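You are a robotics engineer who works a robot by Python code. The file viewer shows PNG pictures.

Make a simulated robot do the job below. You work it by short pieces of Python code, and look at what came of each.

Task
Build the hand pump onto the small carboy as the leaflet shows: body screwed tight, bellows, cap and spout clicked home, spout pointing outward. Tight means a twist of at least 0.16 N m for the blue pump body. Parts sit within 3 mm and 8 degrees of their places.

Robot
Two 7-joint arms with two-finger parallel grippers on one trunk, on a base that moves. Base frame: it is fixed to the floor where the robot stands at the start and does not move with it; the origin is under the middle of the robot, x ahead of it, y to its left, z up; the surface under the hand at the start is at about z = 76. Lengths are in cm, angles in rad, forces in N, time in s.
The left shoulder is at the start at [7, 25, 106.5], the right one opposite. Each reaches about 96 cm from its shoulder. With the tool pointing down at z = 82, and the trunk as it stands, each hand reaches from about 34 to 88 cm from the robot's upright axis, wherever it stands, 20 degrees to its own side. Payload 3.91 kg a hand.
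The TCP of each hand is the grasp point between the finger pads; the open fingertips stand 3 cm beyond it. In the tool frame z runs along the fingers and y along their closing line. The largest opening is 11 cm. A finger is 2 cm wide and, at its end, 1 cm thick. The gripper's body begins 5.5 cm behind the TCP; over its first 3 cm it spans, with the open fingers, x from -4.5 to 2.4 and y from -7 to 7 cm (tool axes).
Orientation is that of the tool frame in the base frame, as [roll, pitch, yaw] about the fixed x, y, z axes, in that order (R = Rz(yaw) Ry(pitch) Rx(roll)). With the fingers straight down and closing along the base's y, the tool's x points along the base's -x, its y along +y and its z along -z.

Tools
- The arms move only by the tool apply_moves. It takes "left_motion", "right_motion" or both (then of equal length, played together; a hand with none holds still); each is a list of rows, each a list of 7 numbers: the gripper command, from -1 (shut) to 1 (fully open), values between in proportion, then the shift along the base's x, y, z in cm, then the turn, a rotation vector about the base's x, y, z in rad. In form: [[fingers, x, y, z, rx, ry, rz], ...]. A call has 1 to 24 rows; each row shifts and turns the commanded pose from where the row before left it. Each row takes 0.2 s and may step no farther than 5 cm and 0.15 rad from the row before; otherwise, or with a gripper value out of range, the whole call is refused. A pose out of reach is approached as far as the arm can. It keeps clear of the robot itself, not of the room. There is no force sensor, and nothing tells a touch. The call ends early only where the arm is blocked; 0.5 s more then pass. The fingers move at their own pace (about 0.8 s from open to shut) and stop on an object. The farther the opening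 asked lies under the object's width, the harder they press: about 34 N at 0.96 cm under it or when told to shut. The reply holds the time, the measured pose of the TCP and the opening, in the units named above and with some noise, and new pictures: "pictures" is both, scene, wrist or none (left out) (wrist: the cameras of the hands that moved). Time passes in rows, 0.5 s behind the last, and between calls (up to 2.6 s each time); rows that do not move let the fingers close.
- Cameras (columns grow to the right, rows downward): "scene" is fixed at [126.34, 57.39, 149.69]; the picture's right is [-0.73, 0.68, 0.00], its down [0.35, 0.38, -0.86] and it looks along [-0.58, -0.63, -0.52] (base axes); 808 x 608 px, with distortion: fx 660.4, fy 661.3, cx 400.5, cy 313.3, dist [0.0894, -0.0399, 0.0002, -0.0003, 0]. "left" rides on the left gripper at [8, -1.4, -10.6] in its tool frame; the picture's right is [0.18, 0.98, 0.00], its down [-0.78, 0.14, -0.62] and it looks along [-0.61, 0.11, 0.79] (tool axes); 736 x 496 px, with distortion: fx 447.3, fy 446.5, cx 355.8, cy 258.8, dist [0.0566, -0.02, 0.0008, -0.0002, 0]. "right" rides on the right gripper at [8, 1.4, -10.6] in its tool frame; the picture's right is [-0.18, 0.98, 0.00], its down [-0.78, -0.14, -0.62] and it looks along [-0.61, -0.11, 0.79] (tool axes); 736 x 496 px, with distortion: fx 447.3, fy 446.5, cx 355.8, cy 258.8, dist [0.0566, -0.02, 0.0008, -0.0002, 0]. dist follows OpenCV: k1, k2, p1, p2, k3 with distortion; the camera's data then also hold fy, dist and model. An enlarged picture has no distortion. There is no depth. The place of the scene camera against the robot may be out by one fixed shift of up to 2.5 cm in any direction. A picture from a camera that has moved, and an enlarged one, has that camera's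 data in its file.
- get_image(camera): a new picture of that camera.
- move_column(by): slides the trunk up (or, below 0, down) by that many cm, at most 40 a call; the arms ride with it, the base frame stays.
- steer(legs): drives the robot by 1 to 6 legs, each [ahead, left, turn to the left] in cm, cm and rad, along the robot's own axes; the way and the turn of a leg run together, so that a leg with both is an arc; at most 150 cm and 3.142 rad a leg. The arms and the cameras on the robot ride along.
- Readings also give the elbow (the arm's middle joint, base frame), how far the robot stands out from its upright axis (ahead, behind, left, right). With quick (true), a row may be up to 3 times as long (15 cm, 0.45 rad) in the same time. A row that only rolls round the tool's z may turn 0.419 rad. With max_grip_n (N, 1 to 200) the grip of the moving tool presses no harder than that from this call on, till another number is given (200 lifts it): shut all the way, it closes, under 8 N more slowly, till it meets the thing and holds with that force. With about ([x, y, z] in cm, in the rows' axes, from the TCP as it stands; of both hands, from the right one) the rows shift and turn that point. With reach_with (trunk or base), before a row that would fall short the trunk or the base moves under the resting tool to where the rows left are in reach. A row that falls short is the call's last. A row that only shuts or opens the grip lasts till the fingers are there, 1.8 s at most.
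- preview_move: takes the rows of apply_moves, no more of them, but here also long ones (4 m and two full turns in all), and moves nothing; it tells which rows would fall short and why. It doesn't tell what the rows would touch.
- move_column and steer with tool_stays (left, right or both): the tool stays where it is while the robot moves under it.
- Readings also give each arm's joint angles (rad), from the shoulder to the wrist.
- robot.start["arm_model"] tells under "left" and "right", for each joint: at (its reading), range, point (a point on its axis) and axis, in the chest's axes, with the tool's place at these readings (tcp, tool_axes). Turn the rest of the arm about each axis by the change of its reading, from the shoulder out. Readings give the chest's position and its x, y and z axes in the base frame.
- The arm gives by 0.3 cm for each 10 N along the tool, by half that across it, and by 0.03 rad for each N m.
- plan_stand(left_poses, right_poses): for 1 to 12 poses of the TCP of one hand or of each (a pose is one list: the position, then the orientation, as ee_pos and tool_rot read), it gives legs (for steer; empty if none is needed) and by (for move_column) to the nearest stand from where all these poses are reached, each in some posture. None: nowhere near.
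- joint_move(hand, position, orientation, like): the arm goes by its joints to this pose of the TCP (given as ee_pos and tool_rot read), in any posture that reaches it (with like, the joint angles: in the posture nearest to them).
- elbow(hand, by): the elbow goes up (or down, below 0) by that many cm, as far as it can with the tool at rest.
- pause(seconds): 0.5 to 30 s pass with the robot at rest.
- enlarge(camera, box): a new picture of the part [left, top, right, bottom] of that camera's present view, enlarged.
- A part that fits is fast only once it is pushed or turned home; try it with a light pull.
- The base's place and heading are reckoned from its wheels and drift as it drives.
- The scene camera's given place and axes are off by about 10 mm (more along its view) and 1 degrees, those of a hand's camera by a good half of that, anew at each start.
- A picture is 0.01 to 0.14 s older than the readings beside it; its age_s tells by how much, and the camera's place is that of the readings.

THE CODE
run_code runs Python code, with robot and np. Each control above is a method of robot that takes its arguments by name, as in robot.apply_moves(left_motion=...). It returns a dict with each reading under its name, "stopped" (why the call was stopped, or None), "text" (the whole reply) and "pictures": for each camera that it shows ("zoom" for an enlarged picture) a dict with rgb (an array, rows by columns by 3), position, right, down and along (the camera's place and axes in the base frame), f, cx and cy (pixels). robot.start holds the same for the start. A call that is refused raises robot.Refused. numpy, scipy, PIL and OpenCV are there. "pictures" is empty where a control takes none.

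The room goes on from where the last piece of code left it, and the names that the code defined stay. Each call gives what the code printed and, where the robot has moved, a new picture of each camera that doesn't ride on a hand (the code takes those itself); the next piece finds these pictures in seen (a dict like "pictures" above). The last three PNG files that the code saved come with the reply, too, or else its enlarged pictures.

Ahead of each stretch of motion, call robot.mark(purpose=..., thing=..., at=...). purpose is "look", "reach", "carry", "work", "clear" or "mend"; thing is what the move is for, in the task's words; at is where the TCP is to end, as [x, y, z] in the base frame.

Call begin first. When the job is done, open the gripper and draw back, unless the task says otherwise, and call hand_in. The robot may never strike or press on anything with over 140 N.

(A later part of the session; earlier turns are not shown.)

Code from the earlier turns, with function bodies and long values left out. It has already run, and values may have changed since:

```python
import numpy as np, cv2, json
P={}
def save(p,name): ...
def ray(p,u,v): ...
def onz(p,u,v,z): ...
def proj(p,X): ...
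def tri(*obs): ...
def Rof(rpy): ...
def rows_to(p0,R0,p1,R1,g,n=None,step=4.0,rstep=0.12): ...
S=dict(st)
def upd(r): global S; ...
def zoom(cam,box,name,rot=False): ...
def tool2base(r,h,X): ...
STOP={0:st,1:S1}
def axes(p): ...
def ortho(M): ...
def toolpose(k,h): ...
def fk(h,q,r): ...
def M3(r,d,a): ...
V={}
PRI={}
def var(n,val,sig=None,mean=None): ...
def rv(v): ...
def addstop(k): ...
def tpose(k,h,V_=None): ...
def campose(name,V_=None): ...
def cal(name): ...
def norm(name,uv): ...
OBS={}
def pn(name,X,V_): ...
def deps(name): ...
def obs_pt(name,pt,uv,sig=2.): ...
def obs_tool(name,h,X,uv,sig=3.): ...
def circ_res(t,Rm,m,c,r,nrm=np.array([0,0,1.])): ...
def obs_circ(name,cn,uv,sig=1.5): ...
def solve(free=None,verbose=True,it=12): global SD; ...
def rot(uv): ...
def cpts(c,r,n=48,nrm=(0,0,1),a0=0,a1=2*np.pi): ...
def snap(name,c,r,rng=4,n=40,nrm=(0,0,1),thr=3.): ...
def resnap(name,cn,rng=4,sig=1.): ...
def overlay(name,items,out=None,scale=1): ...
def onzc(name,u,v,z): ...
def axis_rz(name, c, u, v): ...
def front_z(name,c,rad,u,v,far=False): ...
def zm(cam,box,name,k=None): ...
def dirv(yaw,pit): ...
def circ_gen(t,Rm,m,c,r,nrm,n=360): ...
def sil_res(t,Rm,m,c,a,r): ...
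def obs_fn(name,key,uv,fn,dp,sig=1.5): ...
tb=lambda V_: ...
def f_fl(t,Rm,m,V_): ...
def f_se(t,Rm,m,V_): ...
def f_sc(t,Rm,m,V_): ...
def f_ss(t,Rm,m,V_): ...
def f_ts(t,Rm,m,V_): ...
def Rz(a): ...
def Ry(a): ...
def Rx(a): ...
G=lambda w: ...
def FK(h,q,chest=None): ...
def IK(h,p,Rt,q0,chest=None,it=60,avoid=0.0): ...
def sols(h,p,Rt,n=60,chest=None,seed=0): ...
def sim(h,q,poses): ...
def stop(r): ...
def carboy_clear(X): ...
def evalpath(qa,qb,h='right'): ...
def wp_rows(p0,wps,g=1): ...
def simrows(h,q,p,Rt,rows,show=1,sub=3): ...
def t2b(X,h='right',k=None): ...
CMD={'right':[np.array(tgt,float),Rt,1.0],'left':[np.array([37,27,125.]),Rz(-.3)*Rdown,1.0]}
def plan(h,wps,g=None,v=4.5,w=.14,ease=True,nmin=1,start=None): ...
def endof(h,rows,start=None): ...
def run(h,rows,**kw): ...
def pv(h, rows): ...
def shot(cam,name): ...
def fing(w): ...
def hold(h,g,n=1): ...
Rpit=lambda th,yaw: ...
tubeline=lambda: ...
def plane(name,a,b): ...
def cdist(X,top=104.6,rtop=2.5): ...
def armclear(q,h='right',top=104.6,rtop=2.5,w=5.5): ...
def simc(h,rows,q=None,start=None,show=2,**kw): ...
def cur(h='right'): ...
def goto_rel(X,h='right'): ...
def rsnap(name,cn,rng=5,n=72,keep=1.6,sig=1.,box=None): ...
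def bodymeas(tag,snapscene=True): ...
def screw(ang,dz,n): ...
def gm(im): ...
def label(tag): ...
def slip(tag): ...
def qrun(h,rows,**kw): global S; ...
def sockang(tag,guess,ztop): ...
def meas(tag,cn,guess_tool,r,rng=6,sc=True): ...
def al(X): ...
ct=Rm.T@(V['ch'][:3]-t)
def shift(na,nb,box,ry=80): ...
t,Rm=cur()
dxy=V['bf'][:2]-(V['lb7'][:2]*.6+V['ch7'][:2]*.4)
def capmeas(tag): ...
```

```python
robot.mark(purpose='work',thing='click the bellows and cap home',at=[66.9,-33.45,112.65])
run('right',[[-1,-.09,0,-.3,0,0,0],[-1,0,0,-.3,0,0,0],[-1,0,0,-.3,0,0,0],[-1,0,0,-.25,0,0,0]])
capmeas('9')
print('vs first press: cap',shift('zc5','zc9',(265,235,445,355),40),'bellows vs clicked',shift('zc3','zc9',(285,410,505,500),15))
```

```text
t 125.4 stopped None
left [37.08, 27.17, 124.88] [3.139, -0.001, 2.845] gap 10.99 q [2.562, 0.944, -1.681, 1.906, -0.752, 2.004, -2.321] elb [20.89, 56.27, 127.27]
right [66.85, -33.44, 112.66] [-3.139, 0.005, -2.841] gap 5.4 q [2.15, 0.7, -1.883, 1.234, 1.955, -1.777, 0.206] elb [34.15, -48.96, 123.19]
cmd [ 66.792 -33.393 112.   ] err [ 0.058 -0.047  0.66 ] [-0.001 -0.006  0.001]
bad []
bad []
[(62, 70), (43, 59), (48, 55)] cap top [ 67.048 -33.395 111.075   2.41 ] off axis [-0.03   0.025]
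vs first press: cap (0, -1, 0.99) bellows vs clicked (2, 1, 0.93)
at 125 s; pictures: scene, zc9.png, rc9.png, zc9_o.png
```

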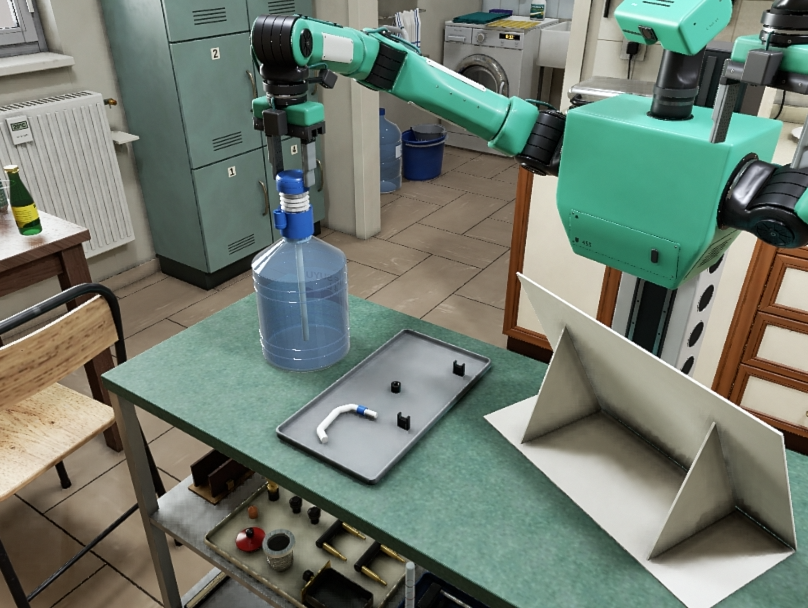

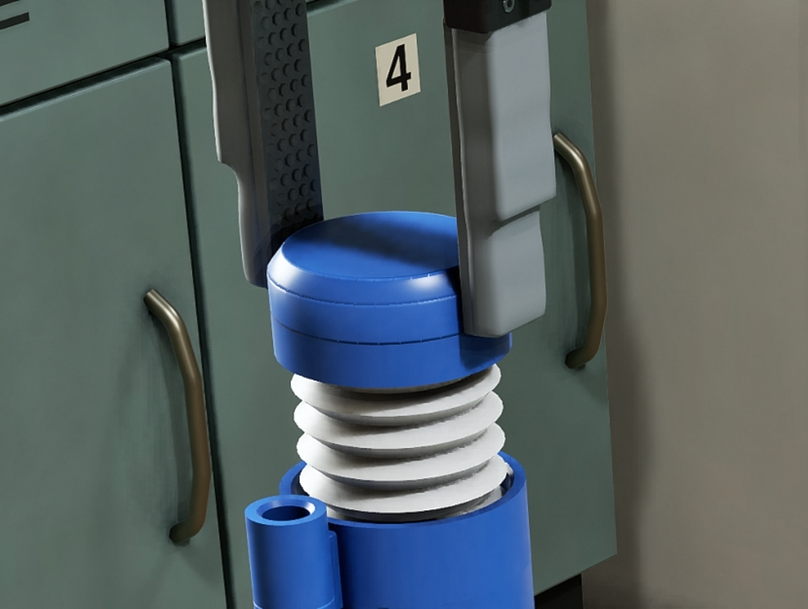

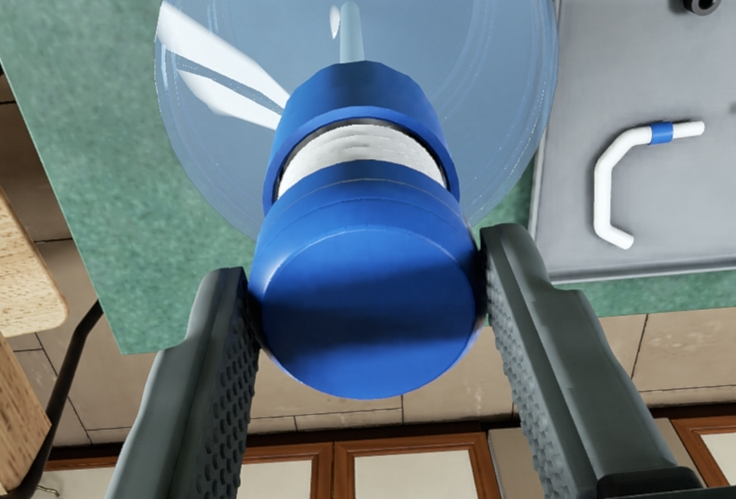

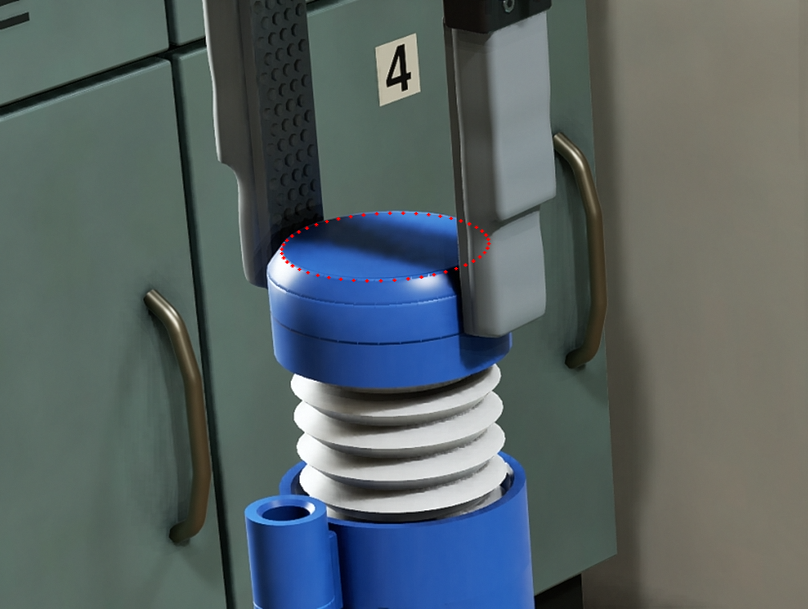

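```python
qrun('right',[[-1,0,0,.45,0,0,0],[-1,0,0,.25,0,0,0],[-1,0,0,.16,0,0,0]])
zm('scene',[245,140,345,225],'zc10')
print('cap',shift('zc9','zc10',(265,235,445,355),40),'bellows',shift('zc9','zc10',(285,410,505,500),15),'finger',shift('zc9','zc10',(460,150,560,240),20))
```

```text
t 126.3 None [66.76, -33.49, 112.94] q7 0.204 err [-0.032 -0.097  0.08 ] [ 0.001  0.    -0.   ]
cap (-2, -11, 0.97) bellows (-1, -10, 0.93) finger (-2, -11, 0.98)
at 126 s; pictures: scene, zc10.png
```

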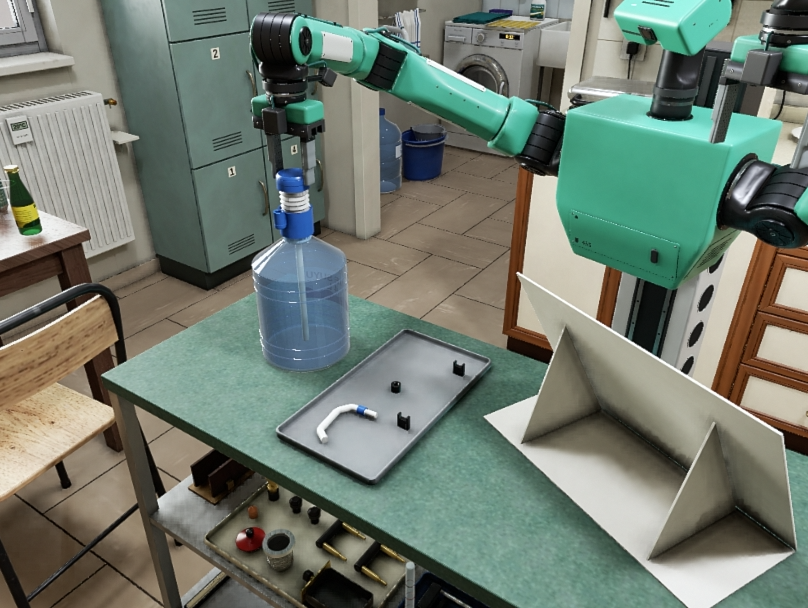

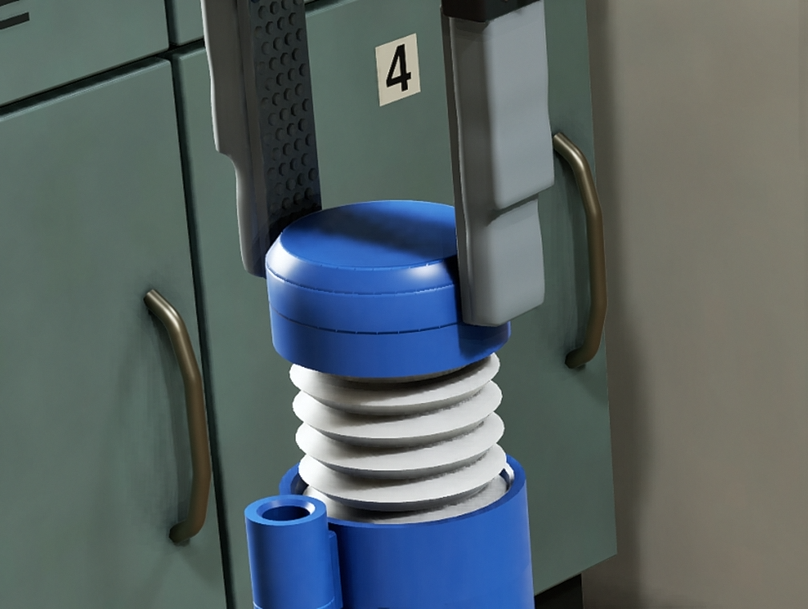

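```python
robot.mark(purpose='mend',thing='bellows, freed from the body by the pull',at=[66.85,-33.45,112.65])
run('right',[[-1,0,0,1.2,0,0,0],[-1,0,0,1.8,0,0,0],[-1,0,0,1.4,0,0,0]])
zm('scene',[245,130,345,225],'zc11')
zm('scene',[265,172,325,222],'zc11b')
```

```text
t 127.3 stopped None
left [37.14, 27.15, 124.86] [3.139, -0.001, 2.845] gap 10.99 q [2.562, 0.944, -1.681, 1.908, -0.752, 2.002, -2.321] elb [20.89, 56.27, 127.27]
right [66.9, -33.57, 117.32] [3.141, 0.0, -2.844] gap 5.4 q [2.194, 0.653, -1.869, 1.131, 1.974, -1.861, 0.164] elb [34.05, -47.7, 125.1]
cmd [ 66.792 -33.393 117.26 ] err [ 0.108 -0.177  0.06 ] [ 0.001  0.    -0.002]
at 127 s; pictures: scene, zc11.png, zc11b.png
```

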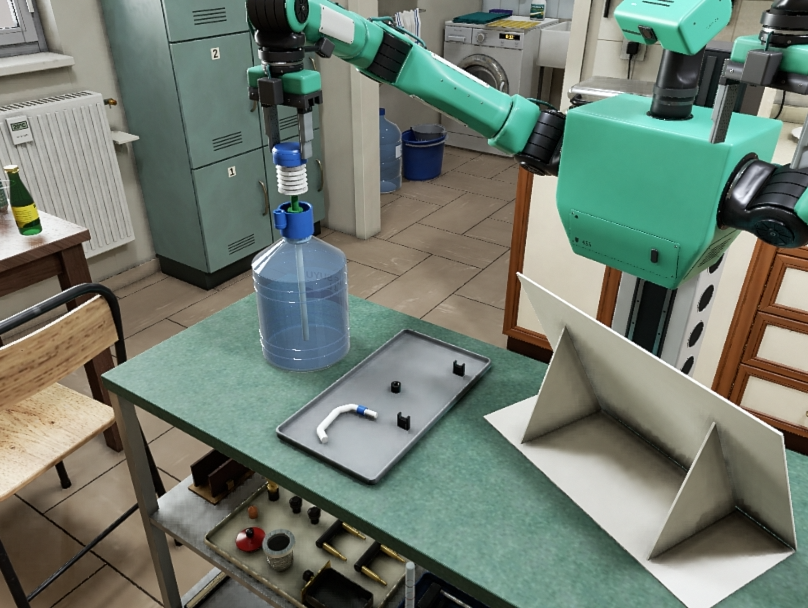

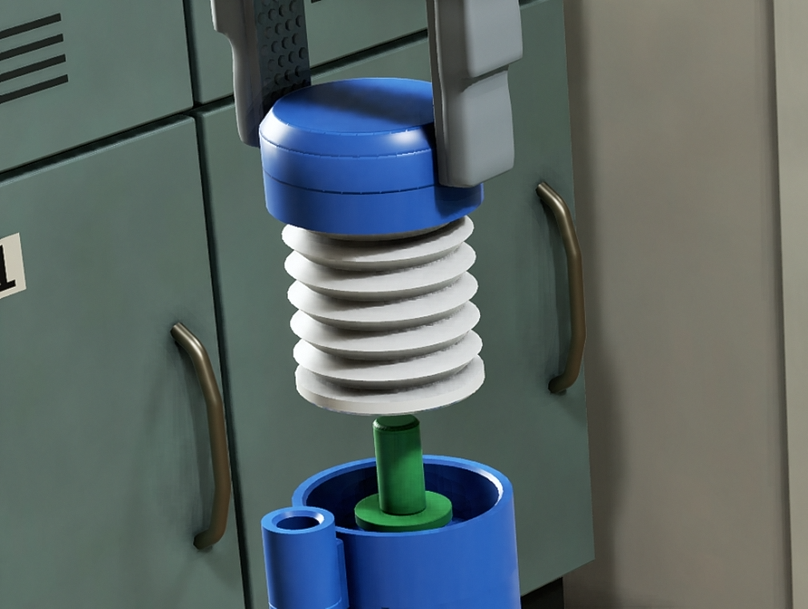

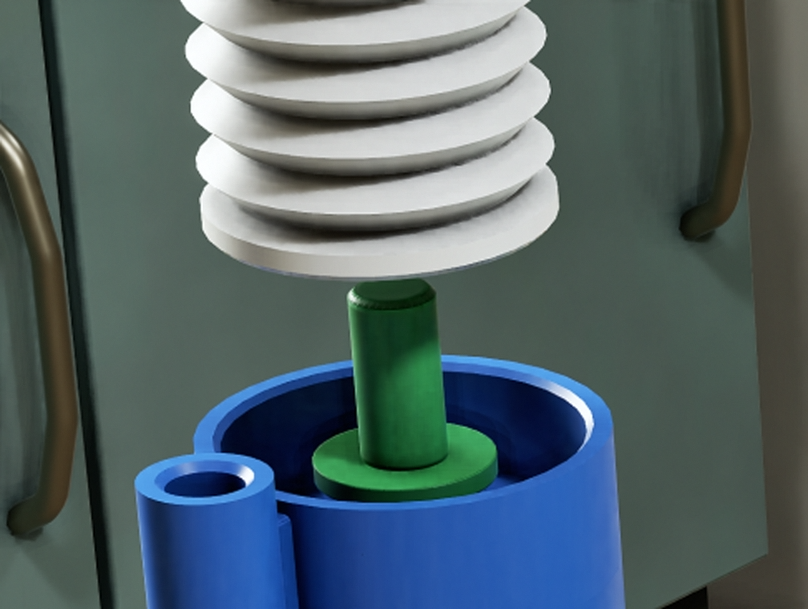

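```python
def subshift(na,nb,box,ry=40):
    l,t_,r_,b_=box;A=gm(P[na]['rgb']);B=gm(P[nb]['rgb']);up=min(ry,t_)
    m=cv2.matchTemplate(B[t_-up:b_+ry,l-15:r_+15],A[t_:b_,l:r_],cv2.TM_CCOEFF_NORMED);_,mx,_,(x,y)=cv2.minMaxLoc(m)
    f=lambda a,b,c:(a-c)/(2*(a-2*b+c))
    dx=f(*m[y,x-1:x+2]) if 0<x<m.shape[1]-1 else 0;dy=f(*m[y-1:y+2,x]) if 0<y<m.shape[0]-1 else 0
    return np.round([x-15+dx,y-up+dy,mx],2)
def track(tag):
    zm('scene',[245,140,345,225],'zc'+tag)
    a_=subshift('zc9','zc'+tag,(265,235,445,355));b_=subshift('zc9','zc'+tag,(285,400,505,470),18);f_=subshift('zc9','zc'+tag,(460,150,560,240))
    print('   cmd z',round(CMD['right'][0][2],2),'cap above seat cm',round(-a_[1]/41.5,3),'px',a_,'bellows',b_,'finger',f_)
robot.mark(purpose='work',thing='click the bellows and cap home',at=[66.9,-33.45,112.65])
qrun('right',[[-1,0,.02,-1.3,0,0,0],[-1,0,0,-1.3,0,0,0],[-1,0,0,-.8,0,0,0],[-1,0,0,-.7,0,0,0]]);track('12')
capmeas('12')
```

```text
t 128.5 None [66.97, -33.56, 113.14] q7 0.199 err [ 0.178 -0.187 -0.02 ] [ 0.001  0.    -0.002]
   cmd z 113.16 cap above seat cm 0.485 px [ -6.64 -20.12   0.98] bellows [-3.16 12.16  0.84] finger [ -6.89 -21.05   0.98]
bad []
bad []
[(66, 70), (48, 62), (45, 54)] cap top [ 67.107 -33.529 111.537   2.409] off axis [ 0.029 -0.109]
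at 128 s; pictures: scene, zc12.png, rc12.png, zc12_o.png
```

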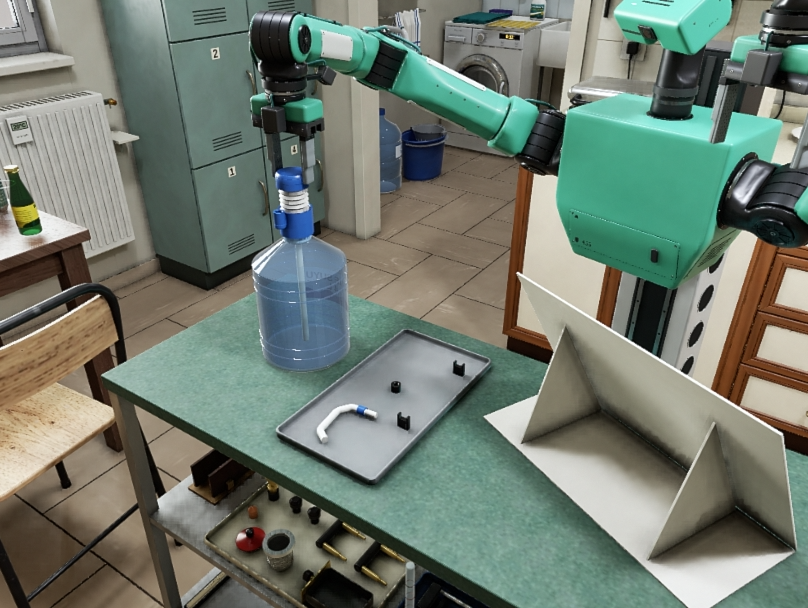

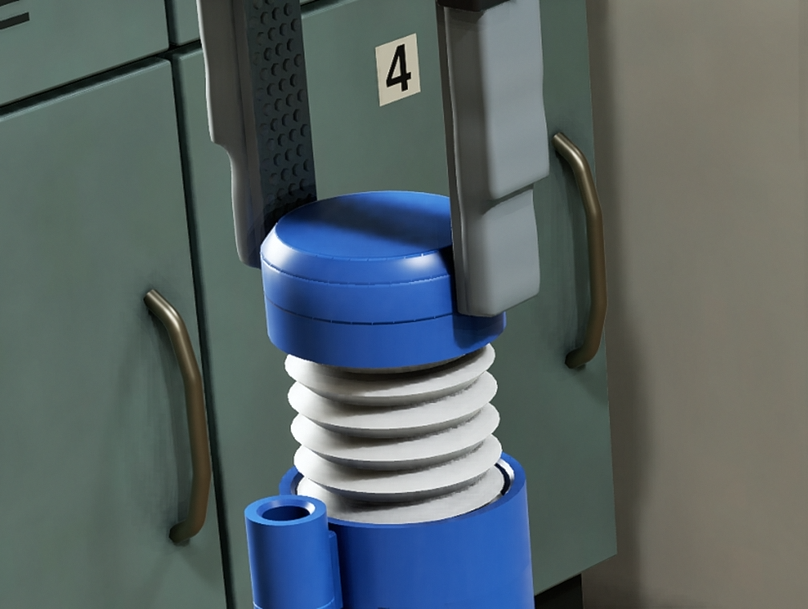

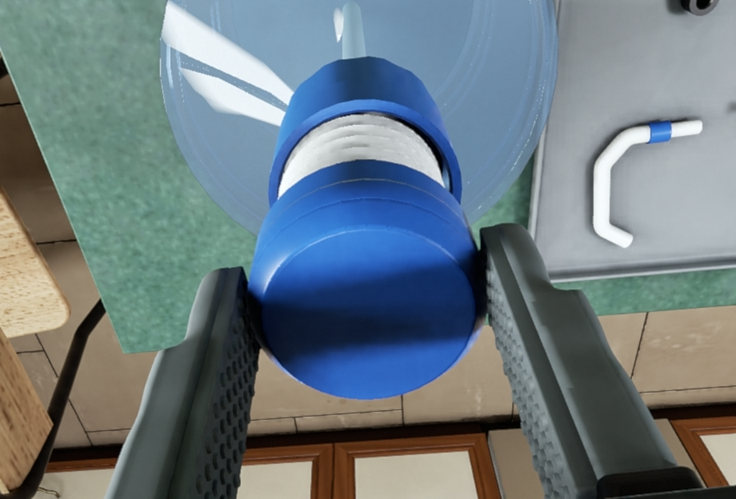

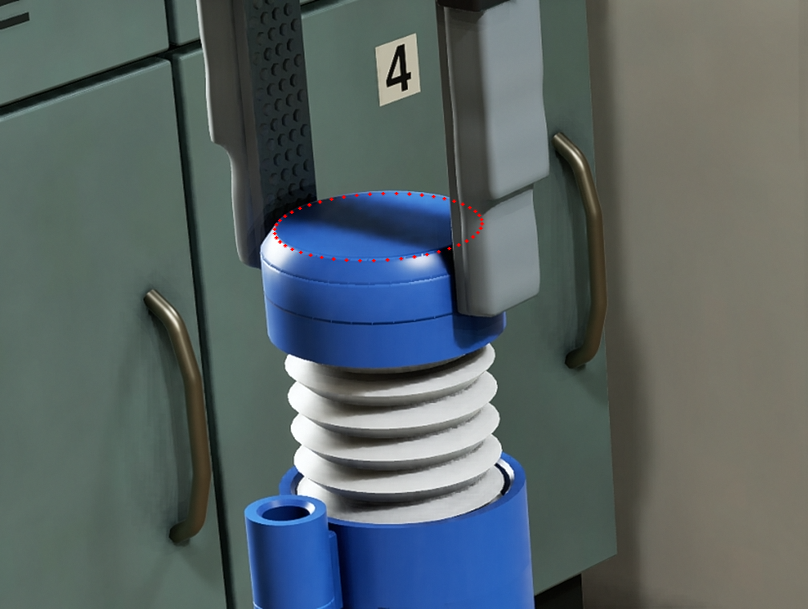

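```python
for i,dz in enumerate([-.2,-.2,-.2,-.2,-.3,-.3]):
    qrun('right',[[-1,-.02*(i==0),.09*(i==0),dz,0,0,0]]);track(f'13{i}')
```

```text
t 129.1 None [66.77, -33.49, 112.96] q7 0.204 err [-0.002 -0.207 -0.   ] [ 0.001 -0.002 -0.   ]
   cmd z 112.96 cap above seat cm 0.257 px [ -1.96 -10.66   0.97] bellows [ -1.68 -10.39   0.95] finger [ -2.15 -11.15   0.98]
t 129.6 None [66.84, -33.5, 112.76] q7 0.206 err [ 0.068 -0.217  0.   ] [ 0.001 -0.002 -0.   ]
   cmd z 112.76 cap above seat cm 0.15 px [-1.33 -6.21  0.98] bellows [-1.08 -6.21  0.98] finger [-1.62 -6.64  0.97]
t 129.9 None [66.84, -33.5, 112.75] q7 0.206 err [ 0.068 -0.217  0.19 ] [-0.001 -0.002 -0.   ]
   cmd z 112.56 cap above seat cm 0.143 px [-1.1  -5.95  0.99] bellows [-0.88 -5.9   0.98] finger [-1.31 -6.26  0.97]
t 130.5 None [66.73, -33.38, 112.7] q7 0.208 err [-0.042 -0.097  0.34 ] [-0.    -0.004  0.001]
   cmd z 112.36 cap above seat cm 0.035 px [ 1.82 -1.44  0.97] bellows [ 1.82 -1.56  0.96] finger [ 1.45 -1.47  0.96]
t 130.9 None [66.71, -33.37, 112.69] q7 0.208 err [-0.062 -0.087  0.63 ] [-0.002 -0.007  0.001]
   cmd z 112.06 cap above seat cm 0.03 px [ 2.18 -1.24  0.98] bellows [ 1.9  -1.38  0.97] finger [ 2.07 -1.14  0.98]
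t 131.4 None [66.7, -33.35, 112.69] q7 0.208 err [-0.072 -0.067  0.93 ] [-0.002 -0.006  0.001]
   cmd z 111.76 cap above seat cm 0.026 px [ 2.61 -1.09  0.98] bellows [ 2.18 -1.18  0.98] finger [ 2.71 -0.83  0.97]
at 131 s; pictures: scene, zc133.png, zc134.png, zc135.png
```

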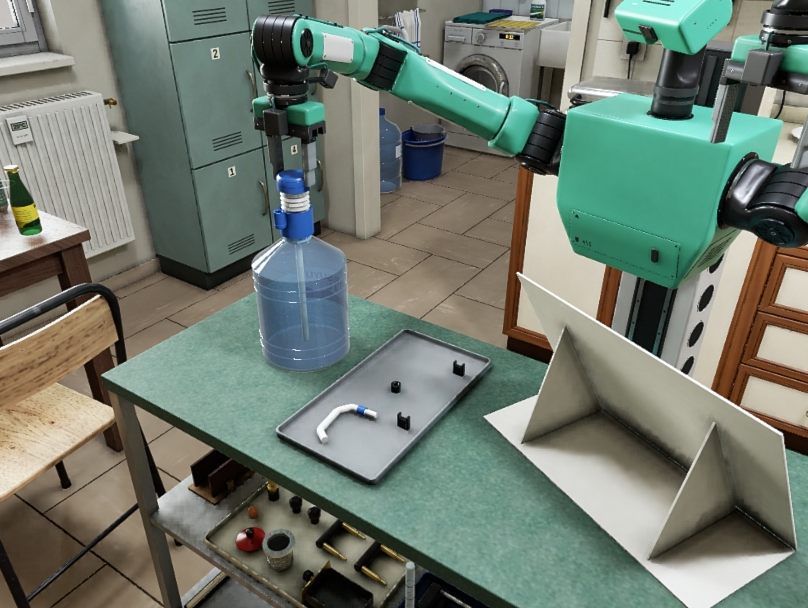

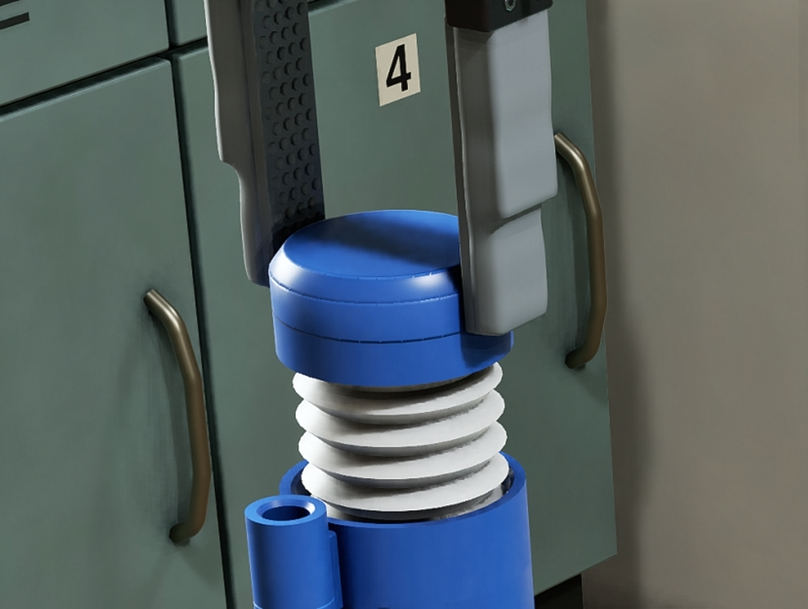

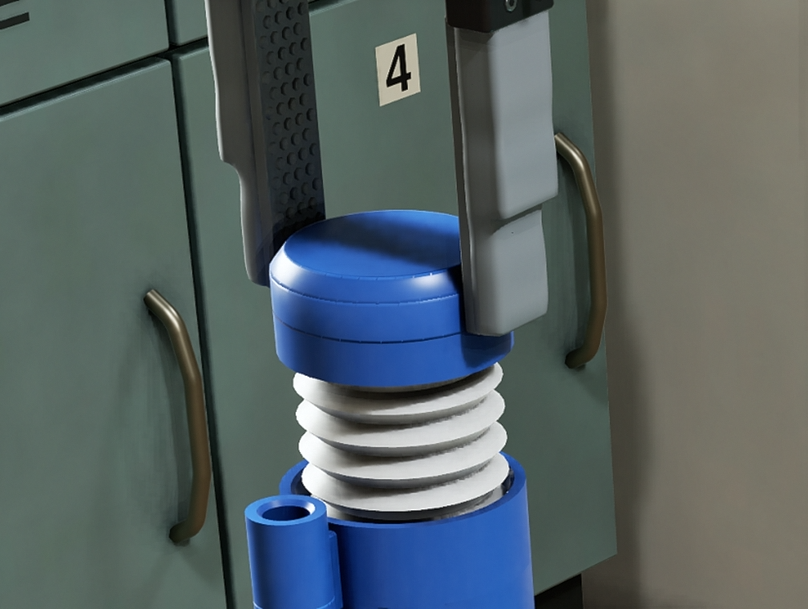

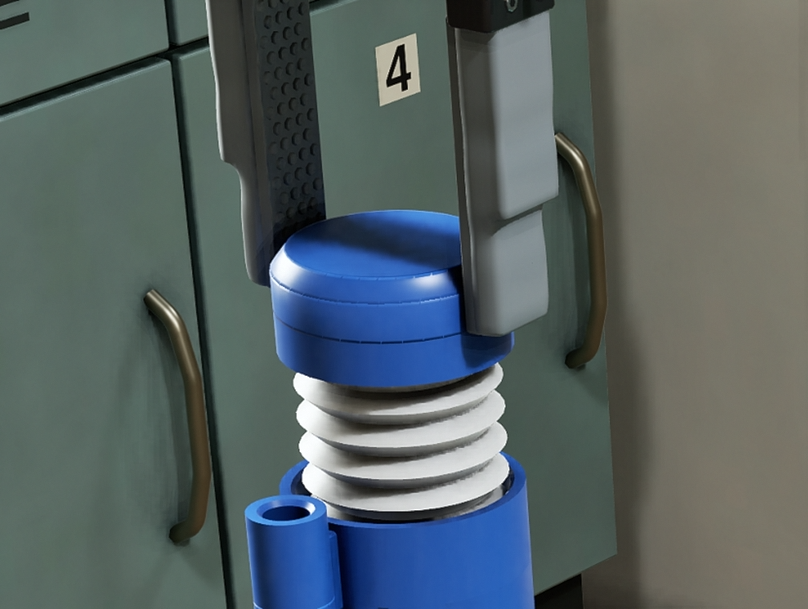

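```python
qrun('right',[[-1,0,0,.1,0,0,0],[-1,0,0,.3,0,0,0],[-1,0,0,.3,0,0,0],[-1,0,0,.3,0,0,0],[-1,0,0,.3,0,0,0]],max_grip_n=2.5);track('14')
print(S['right_finger_gap'])
```

```text
t 132.9 None [66.58, -33.43, 113.18] q7 0.209 err [-0.192 -0.147  0.12 ] [ 0.    -0.002 -0.002]
   cmd z 113.06 cap above seat cm 0.576 px [  3.72 -23.9    0.96] bellows [4.5  9.82 0.8 ] finger [  5.09 -22.66   0.97]
5.46
at 133 s; pictures: scene, zc14.png
```

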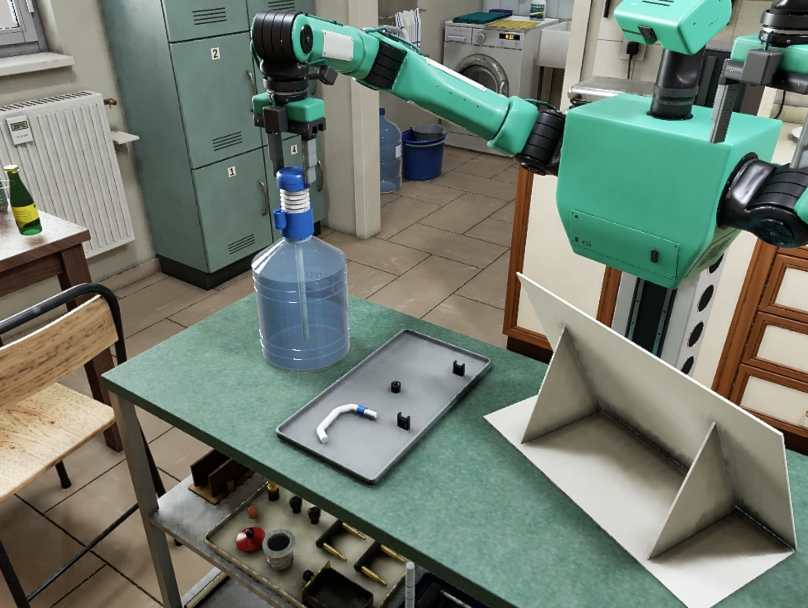

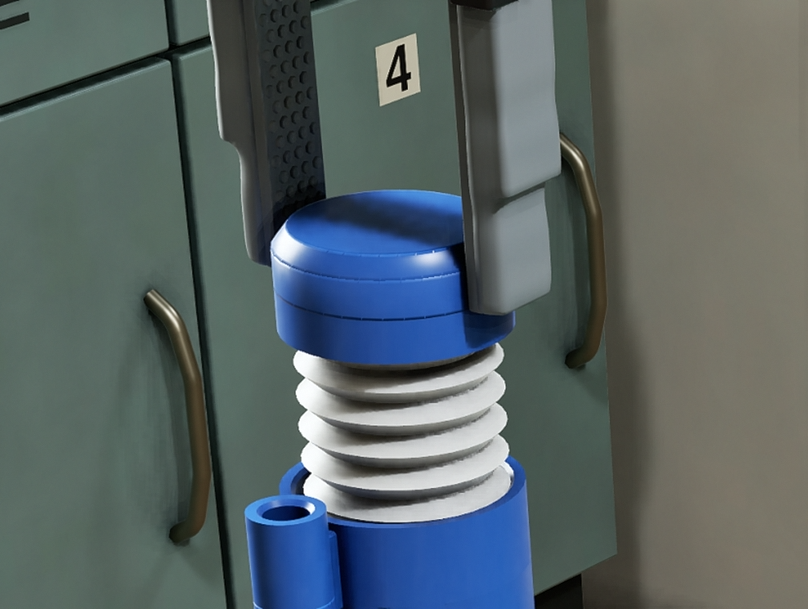

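```python
robot.mark(purpose='mend',thing='bellows, freed from the body by the pull',at=[66.85,-33.45,112.65])
qrun('right',[[-1,.04,0,1.2,0,0,0],[-1,0,0,1.6,0,0,0],[-1,0,0,1.3,0,0,0]],max_grip_n=25)
qrun('right',[[-1,0,0,-1.3,0,0,0],[-1,0,0,-1.3,0,0,0],[-1,0,0,-.8,0,0,0],[-1,0,0,-.65,0,0,0]]);track('15')
capmeas('15');print(S['right_finger_gap'])
print('nominal ribs vs zc9',subshift('zc9','zc3',(285,400,505,470),12))
for n in('5','135','14'): print('socket',n,subshift('zc3','zc'+n,(240,490,335,560),12))
```

```text
t 134.1 None [66.66, -33.39, 117.15] q7 0.176 err [-0.152 -0.107 -0.01 ] [-0.001 -0.    -0.   ]
t 135.3 None [66.78, -33.45, 113.18] q7 0.206 err [-0.032 -0.167  0.07 ] [-0.001 -0.    -0.   ]
   cmd z 113.11 cap above seat cm 0.46 px [  3.93 -19.09   0.96] bellows [  2.46 -18.     0.89] finger [  4.01 -18.03   0.97]
bad []
bad []
[(59, 70), (43, 62), (51, 65)] cap top [ 66.921 -33.327 111.528   2.41 ] off axis [-0.157  0.092]
5.41
nominal ribs vs zc9 [-1.89 -0.55  0.85]
socket 5 [0.17 0.09 0.99]
socket 135 [0.32 0.04 0.94]
socket 14 [-0.05  0.03  0.97]
at 135 s; pictures: scene, zc15.png, rc15.png, zc15_o.png
```

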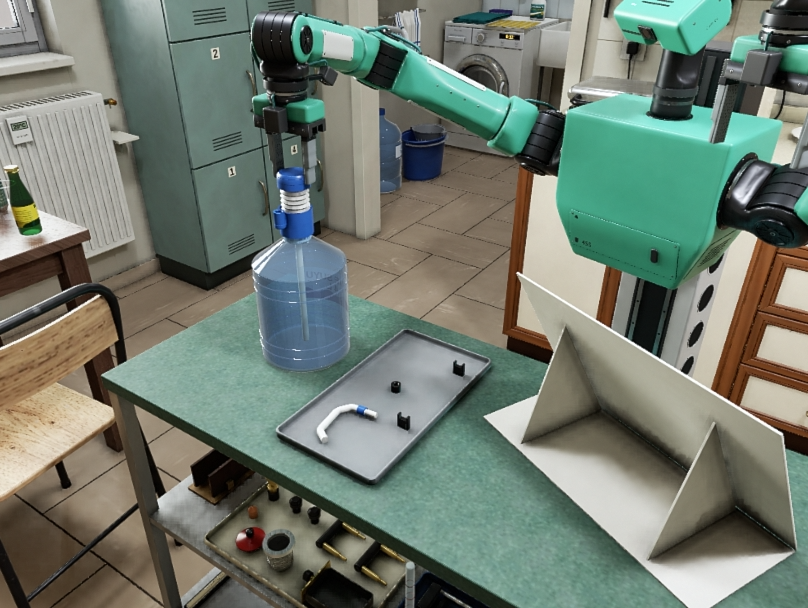

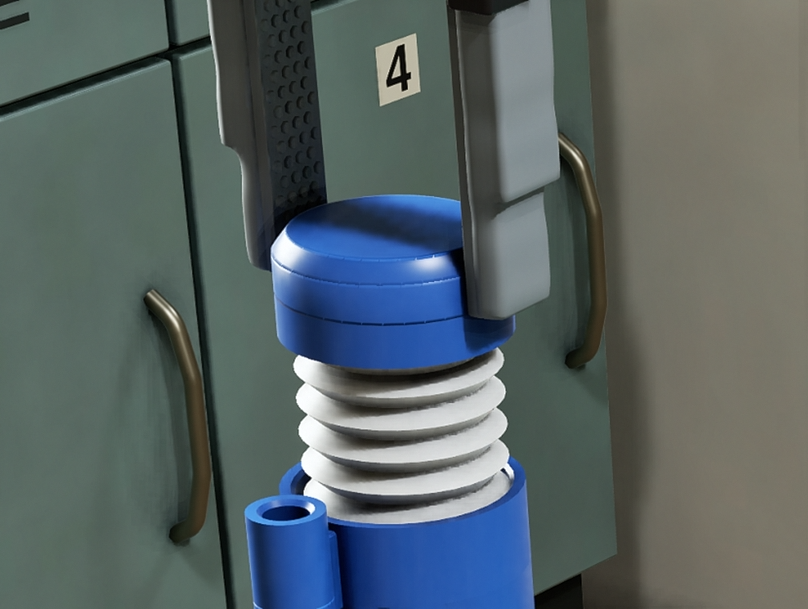

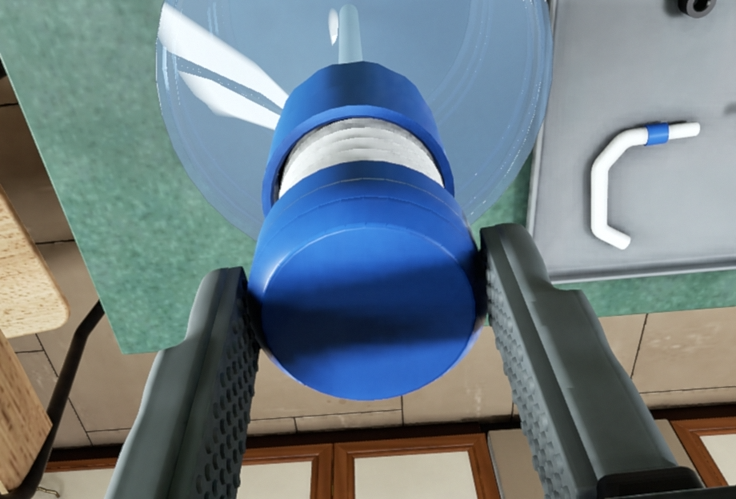

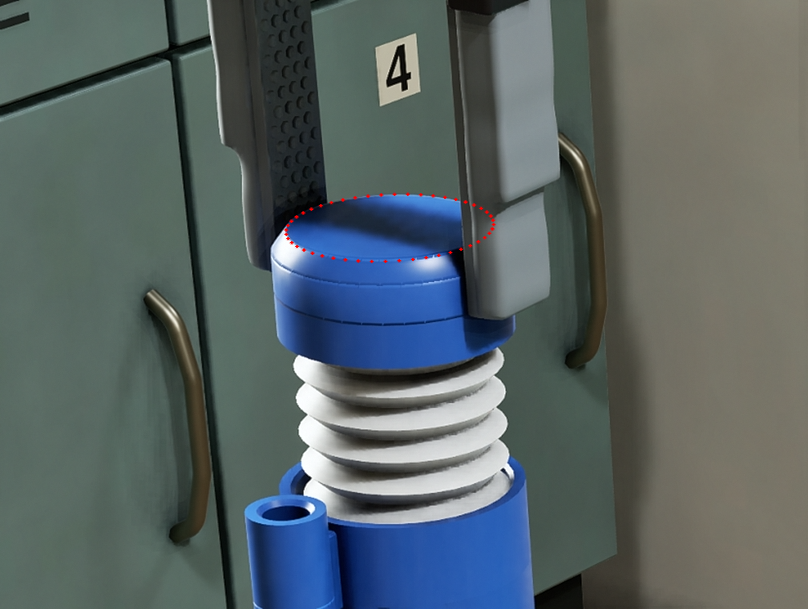

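```python
robot.mark(purpose='work',thing='click the bellows and cap home',at=[66.9,-33.45,112.65])
qrun('right',[[-1,.17,-.09,-.2,0,0,0]]);track('16');capmeas('16')
```

```text
t 135.8 None [66.94, -33.49, 113.05] q7 0.201 err [-0.042 -0.117  0.14 ] [ 0.     0.004 -0.   ]
   cmd z 112.91 cap above seat cm 0.33 px [ -3.   -13.69   0.97] bellows [ -4.13 -12.43   0.92] finger [ -3.31 -12.63   0.96]
bad []
bad []
[(59, 72), (42, 61), (54, 65)] cap top [ 67.086 -33.437 111.425   2.408] off axis [ 0.008 -0.017]
at 136 s; pictures: scene, zc16.png, rc16.png, zc16_o.png
```

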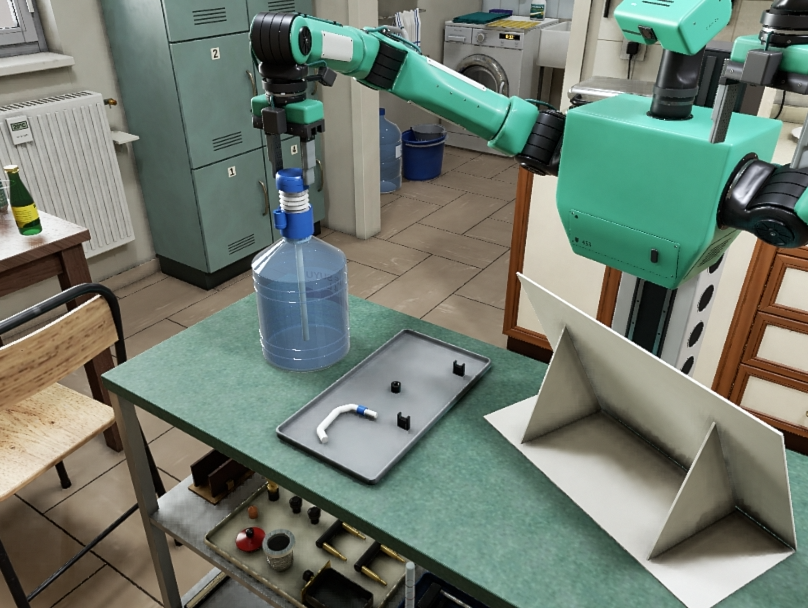

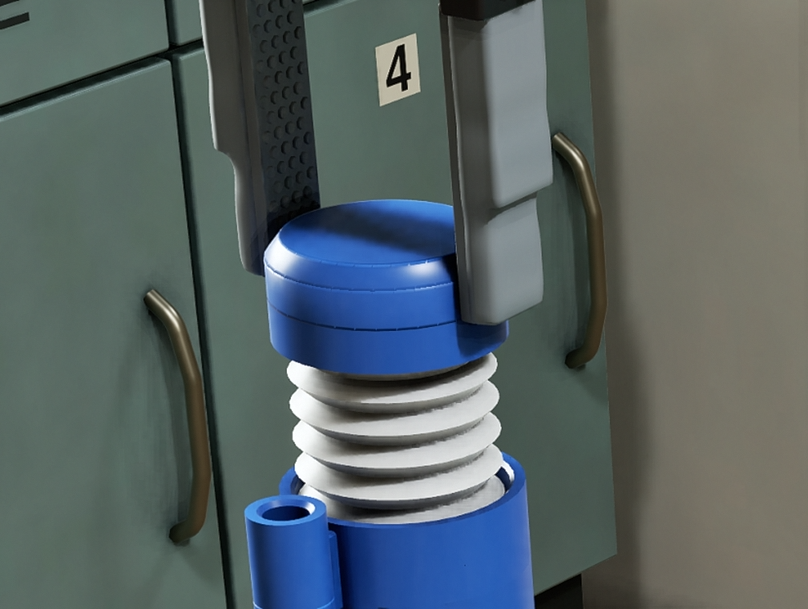

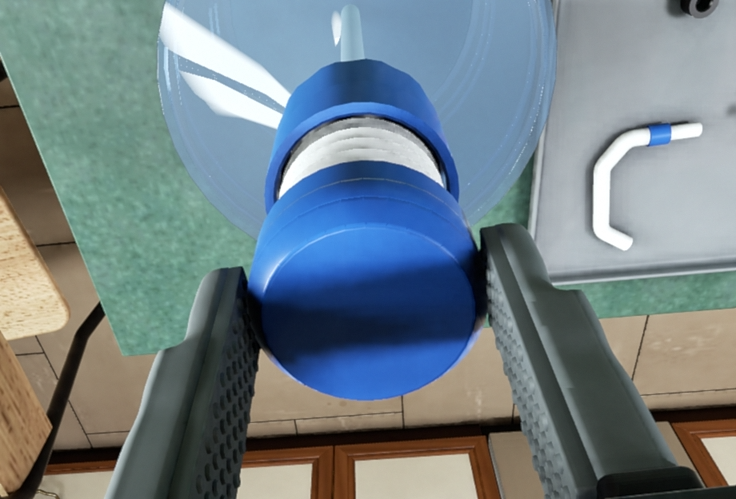

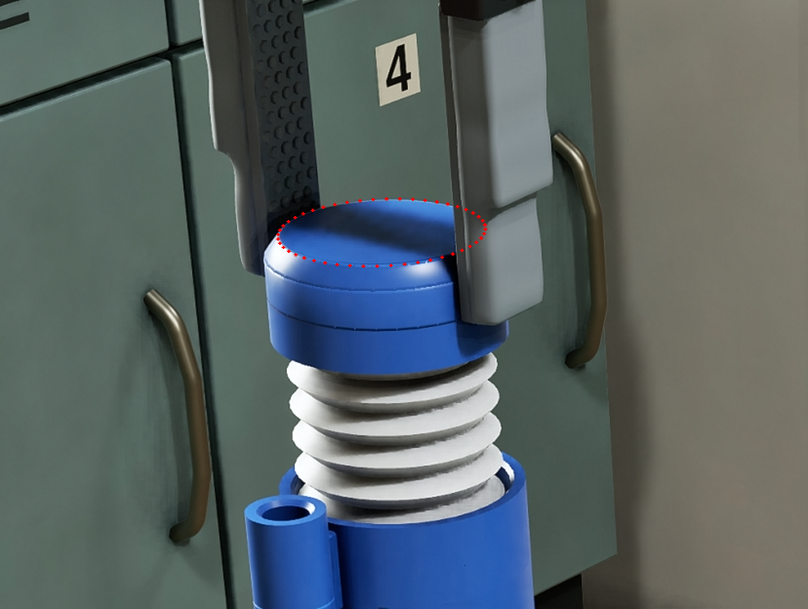

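```python
for i,dz in enumerate([-.35,-.25,-.3]):
    qrun('right',[[-1,0,0,dz,0,0,0]]);track(f'17{i}')
```

```text
t 136.3 None [66.87, -33.37, 112.78] q7 0.204 err [-0.112  0.003  0.22 ] [-0.004  0.002 -0.002]
   cmd z 112.56 cap above seat cm 0.094 px [-1.03 -3.91  0.97] bellows [-2.25 -2.97  0.94] finger [-1.4  -2.71  0.97]
t 136.6 None [66.92, -33.46, 112.65] q7 0.202 err [-0.062 -0.087  0.34 ] [-0.002  0.    -0.   ]
   cmd z 112.31 cap above seat cm 0.023 px [-1.45 -0.95  0.97] bellows [-2.54 -0.08  0.96] finger [-1.74  0.31  0.98]
t 137.2 None [66.97, -33.44, 112.62] q7 0.202 err [-0.012 -0.067  0.61 ] [ 0.    -0.003 -0.001]
   cmd z 112.01 cap above seat cm -0.04 px [-2.98  1.65  0.97] bellows [-3.16  1.83  0.98] finger [-2.88  2.17  0.98]
at 137 s; pictures: scene, zc170.png, zc171.png, zc172.png
```

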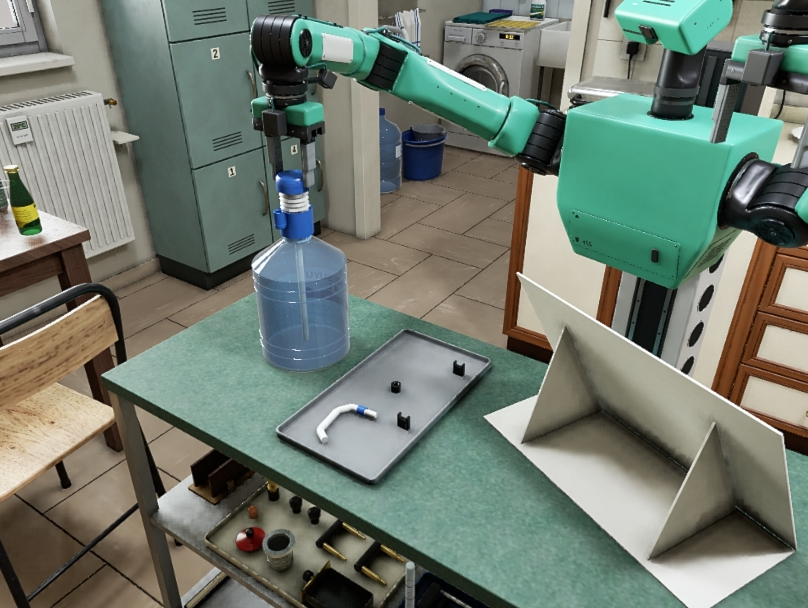

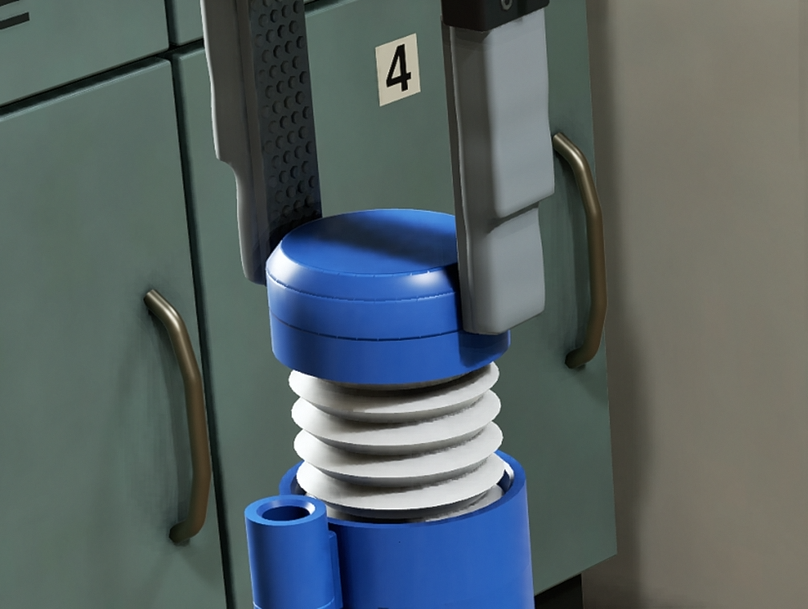

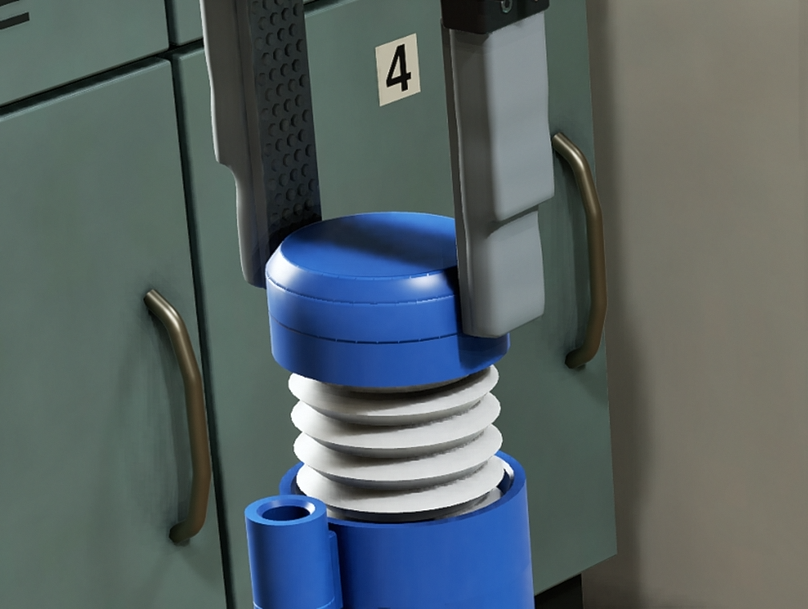

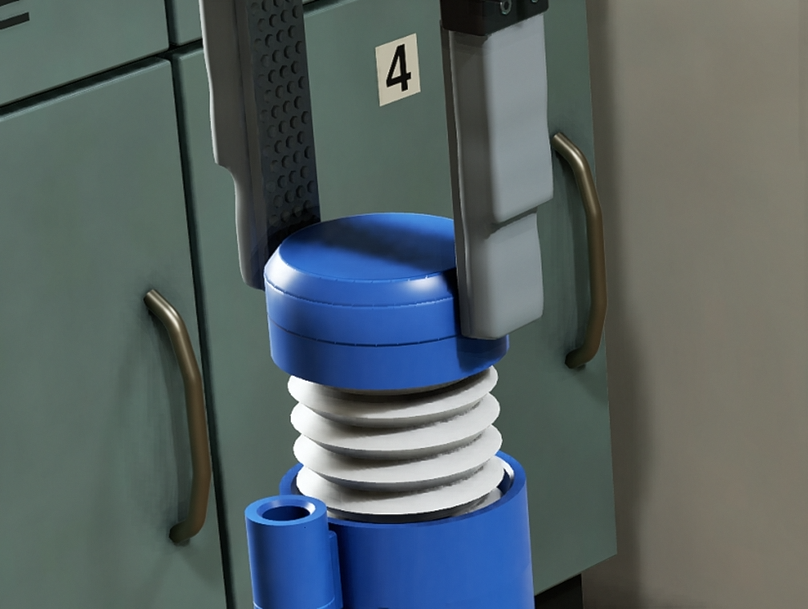

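```python
qrun('right',[[G(6.1),0,0,.3,0,0,0],[G(6.1),0,0,0,0,0,0],[G(6.1),0,0,.3,0,0,0]]);track('18')
qrun('right',[[-1,0,0,0,0,0,0]],max_grip_n=2);track('19');print(S['right_finger_gap'])
qrun('right',[[-1,0,0,.15,0,0,0]]);track('20');print(S['right_finger_gap'])
print('cap',subshift('zc19','zc20',(265,235,445,355)),'ribs',subshift('zc19','zc20',(285,400,505,470),15),'finger',subshift('zc19','zc20',(460,150,560,240)))
```

```text
t 138.1 None [66.86, -33.51, 112.63] q7 0.206 err [-0.122 -0.137  0.02 ] [ 0.    -0.002 -0.001]
   cmd z 112.61 cap above seat cm -0.043 px [-4.13  1.78  0.97] bellows [-3.8   1.9   0.97] finger [9.02 7.38 0.98]
t 138.9 None [66.91, -33.48, 112.63] q7 0.204 err [-0.072 -0.107  0.02 ] [-0.    -0.001 -0.001]
   cmd z 112.61 cap above seat cm -0.041 px [-5.81  1.69  0.97] bellows [-5.26  1.65  0.96] finger [-3.43  3.15  0.96]
5.5
t 139.4 None [66.91, -33.46, 112.69] q7 0.204 err [-0.072 -0.087 -0.07 ] [-0.    -0.001 -0.001]
   cmd z 112.76 cap above seat cm 0.164 px [-5.66 -6.81  0.97] bellows [-4.45 -7.01  0.96] finger [-2.97 -5.7   0.98]
5.5
cap [ 0.11 -8.37  0.96] ribs [ 0.8  -8.65  0.95] finger [ 0.41 -8.81  0.96]
at 139 s; pictures: scene, zc18.png, zc19.png, zc20.png
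```

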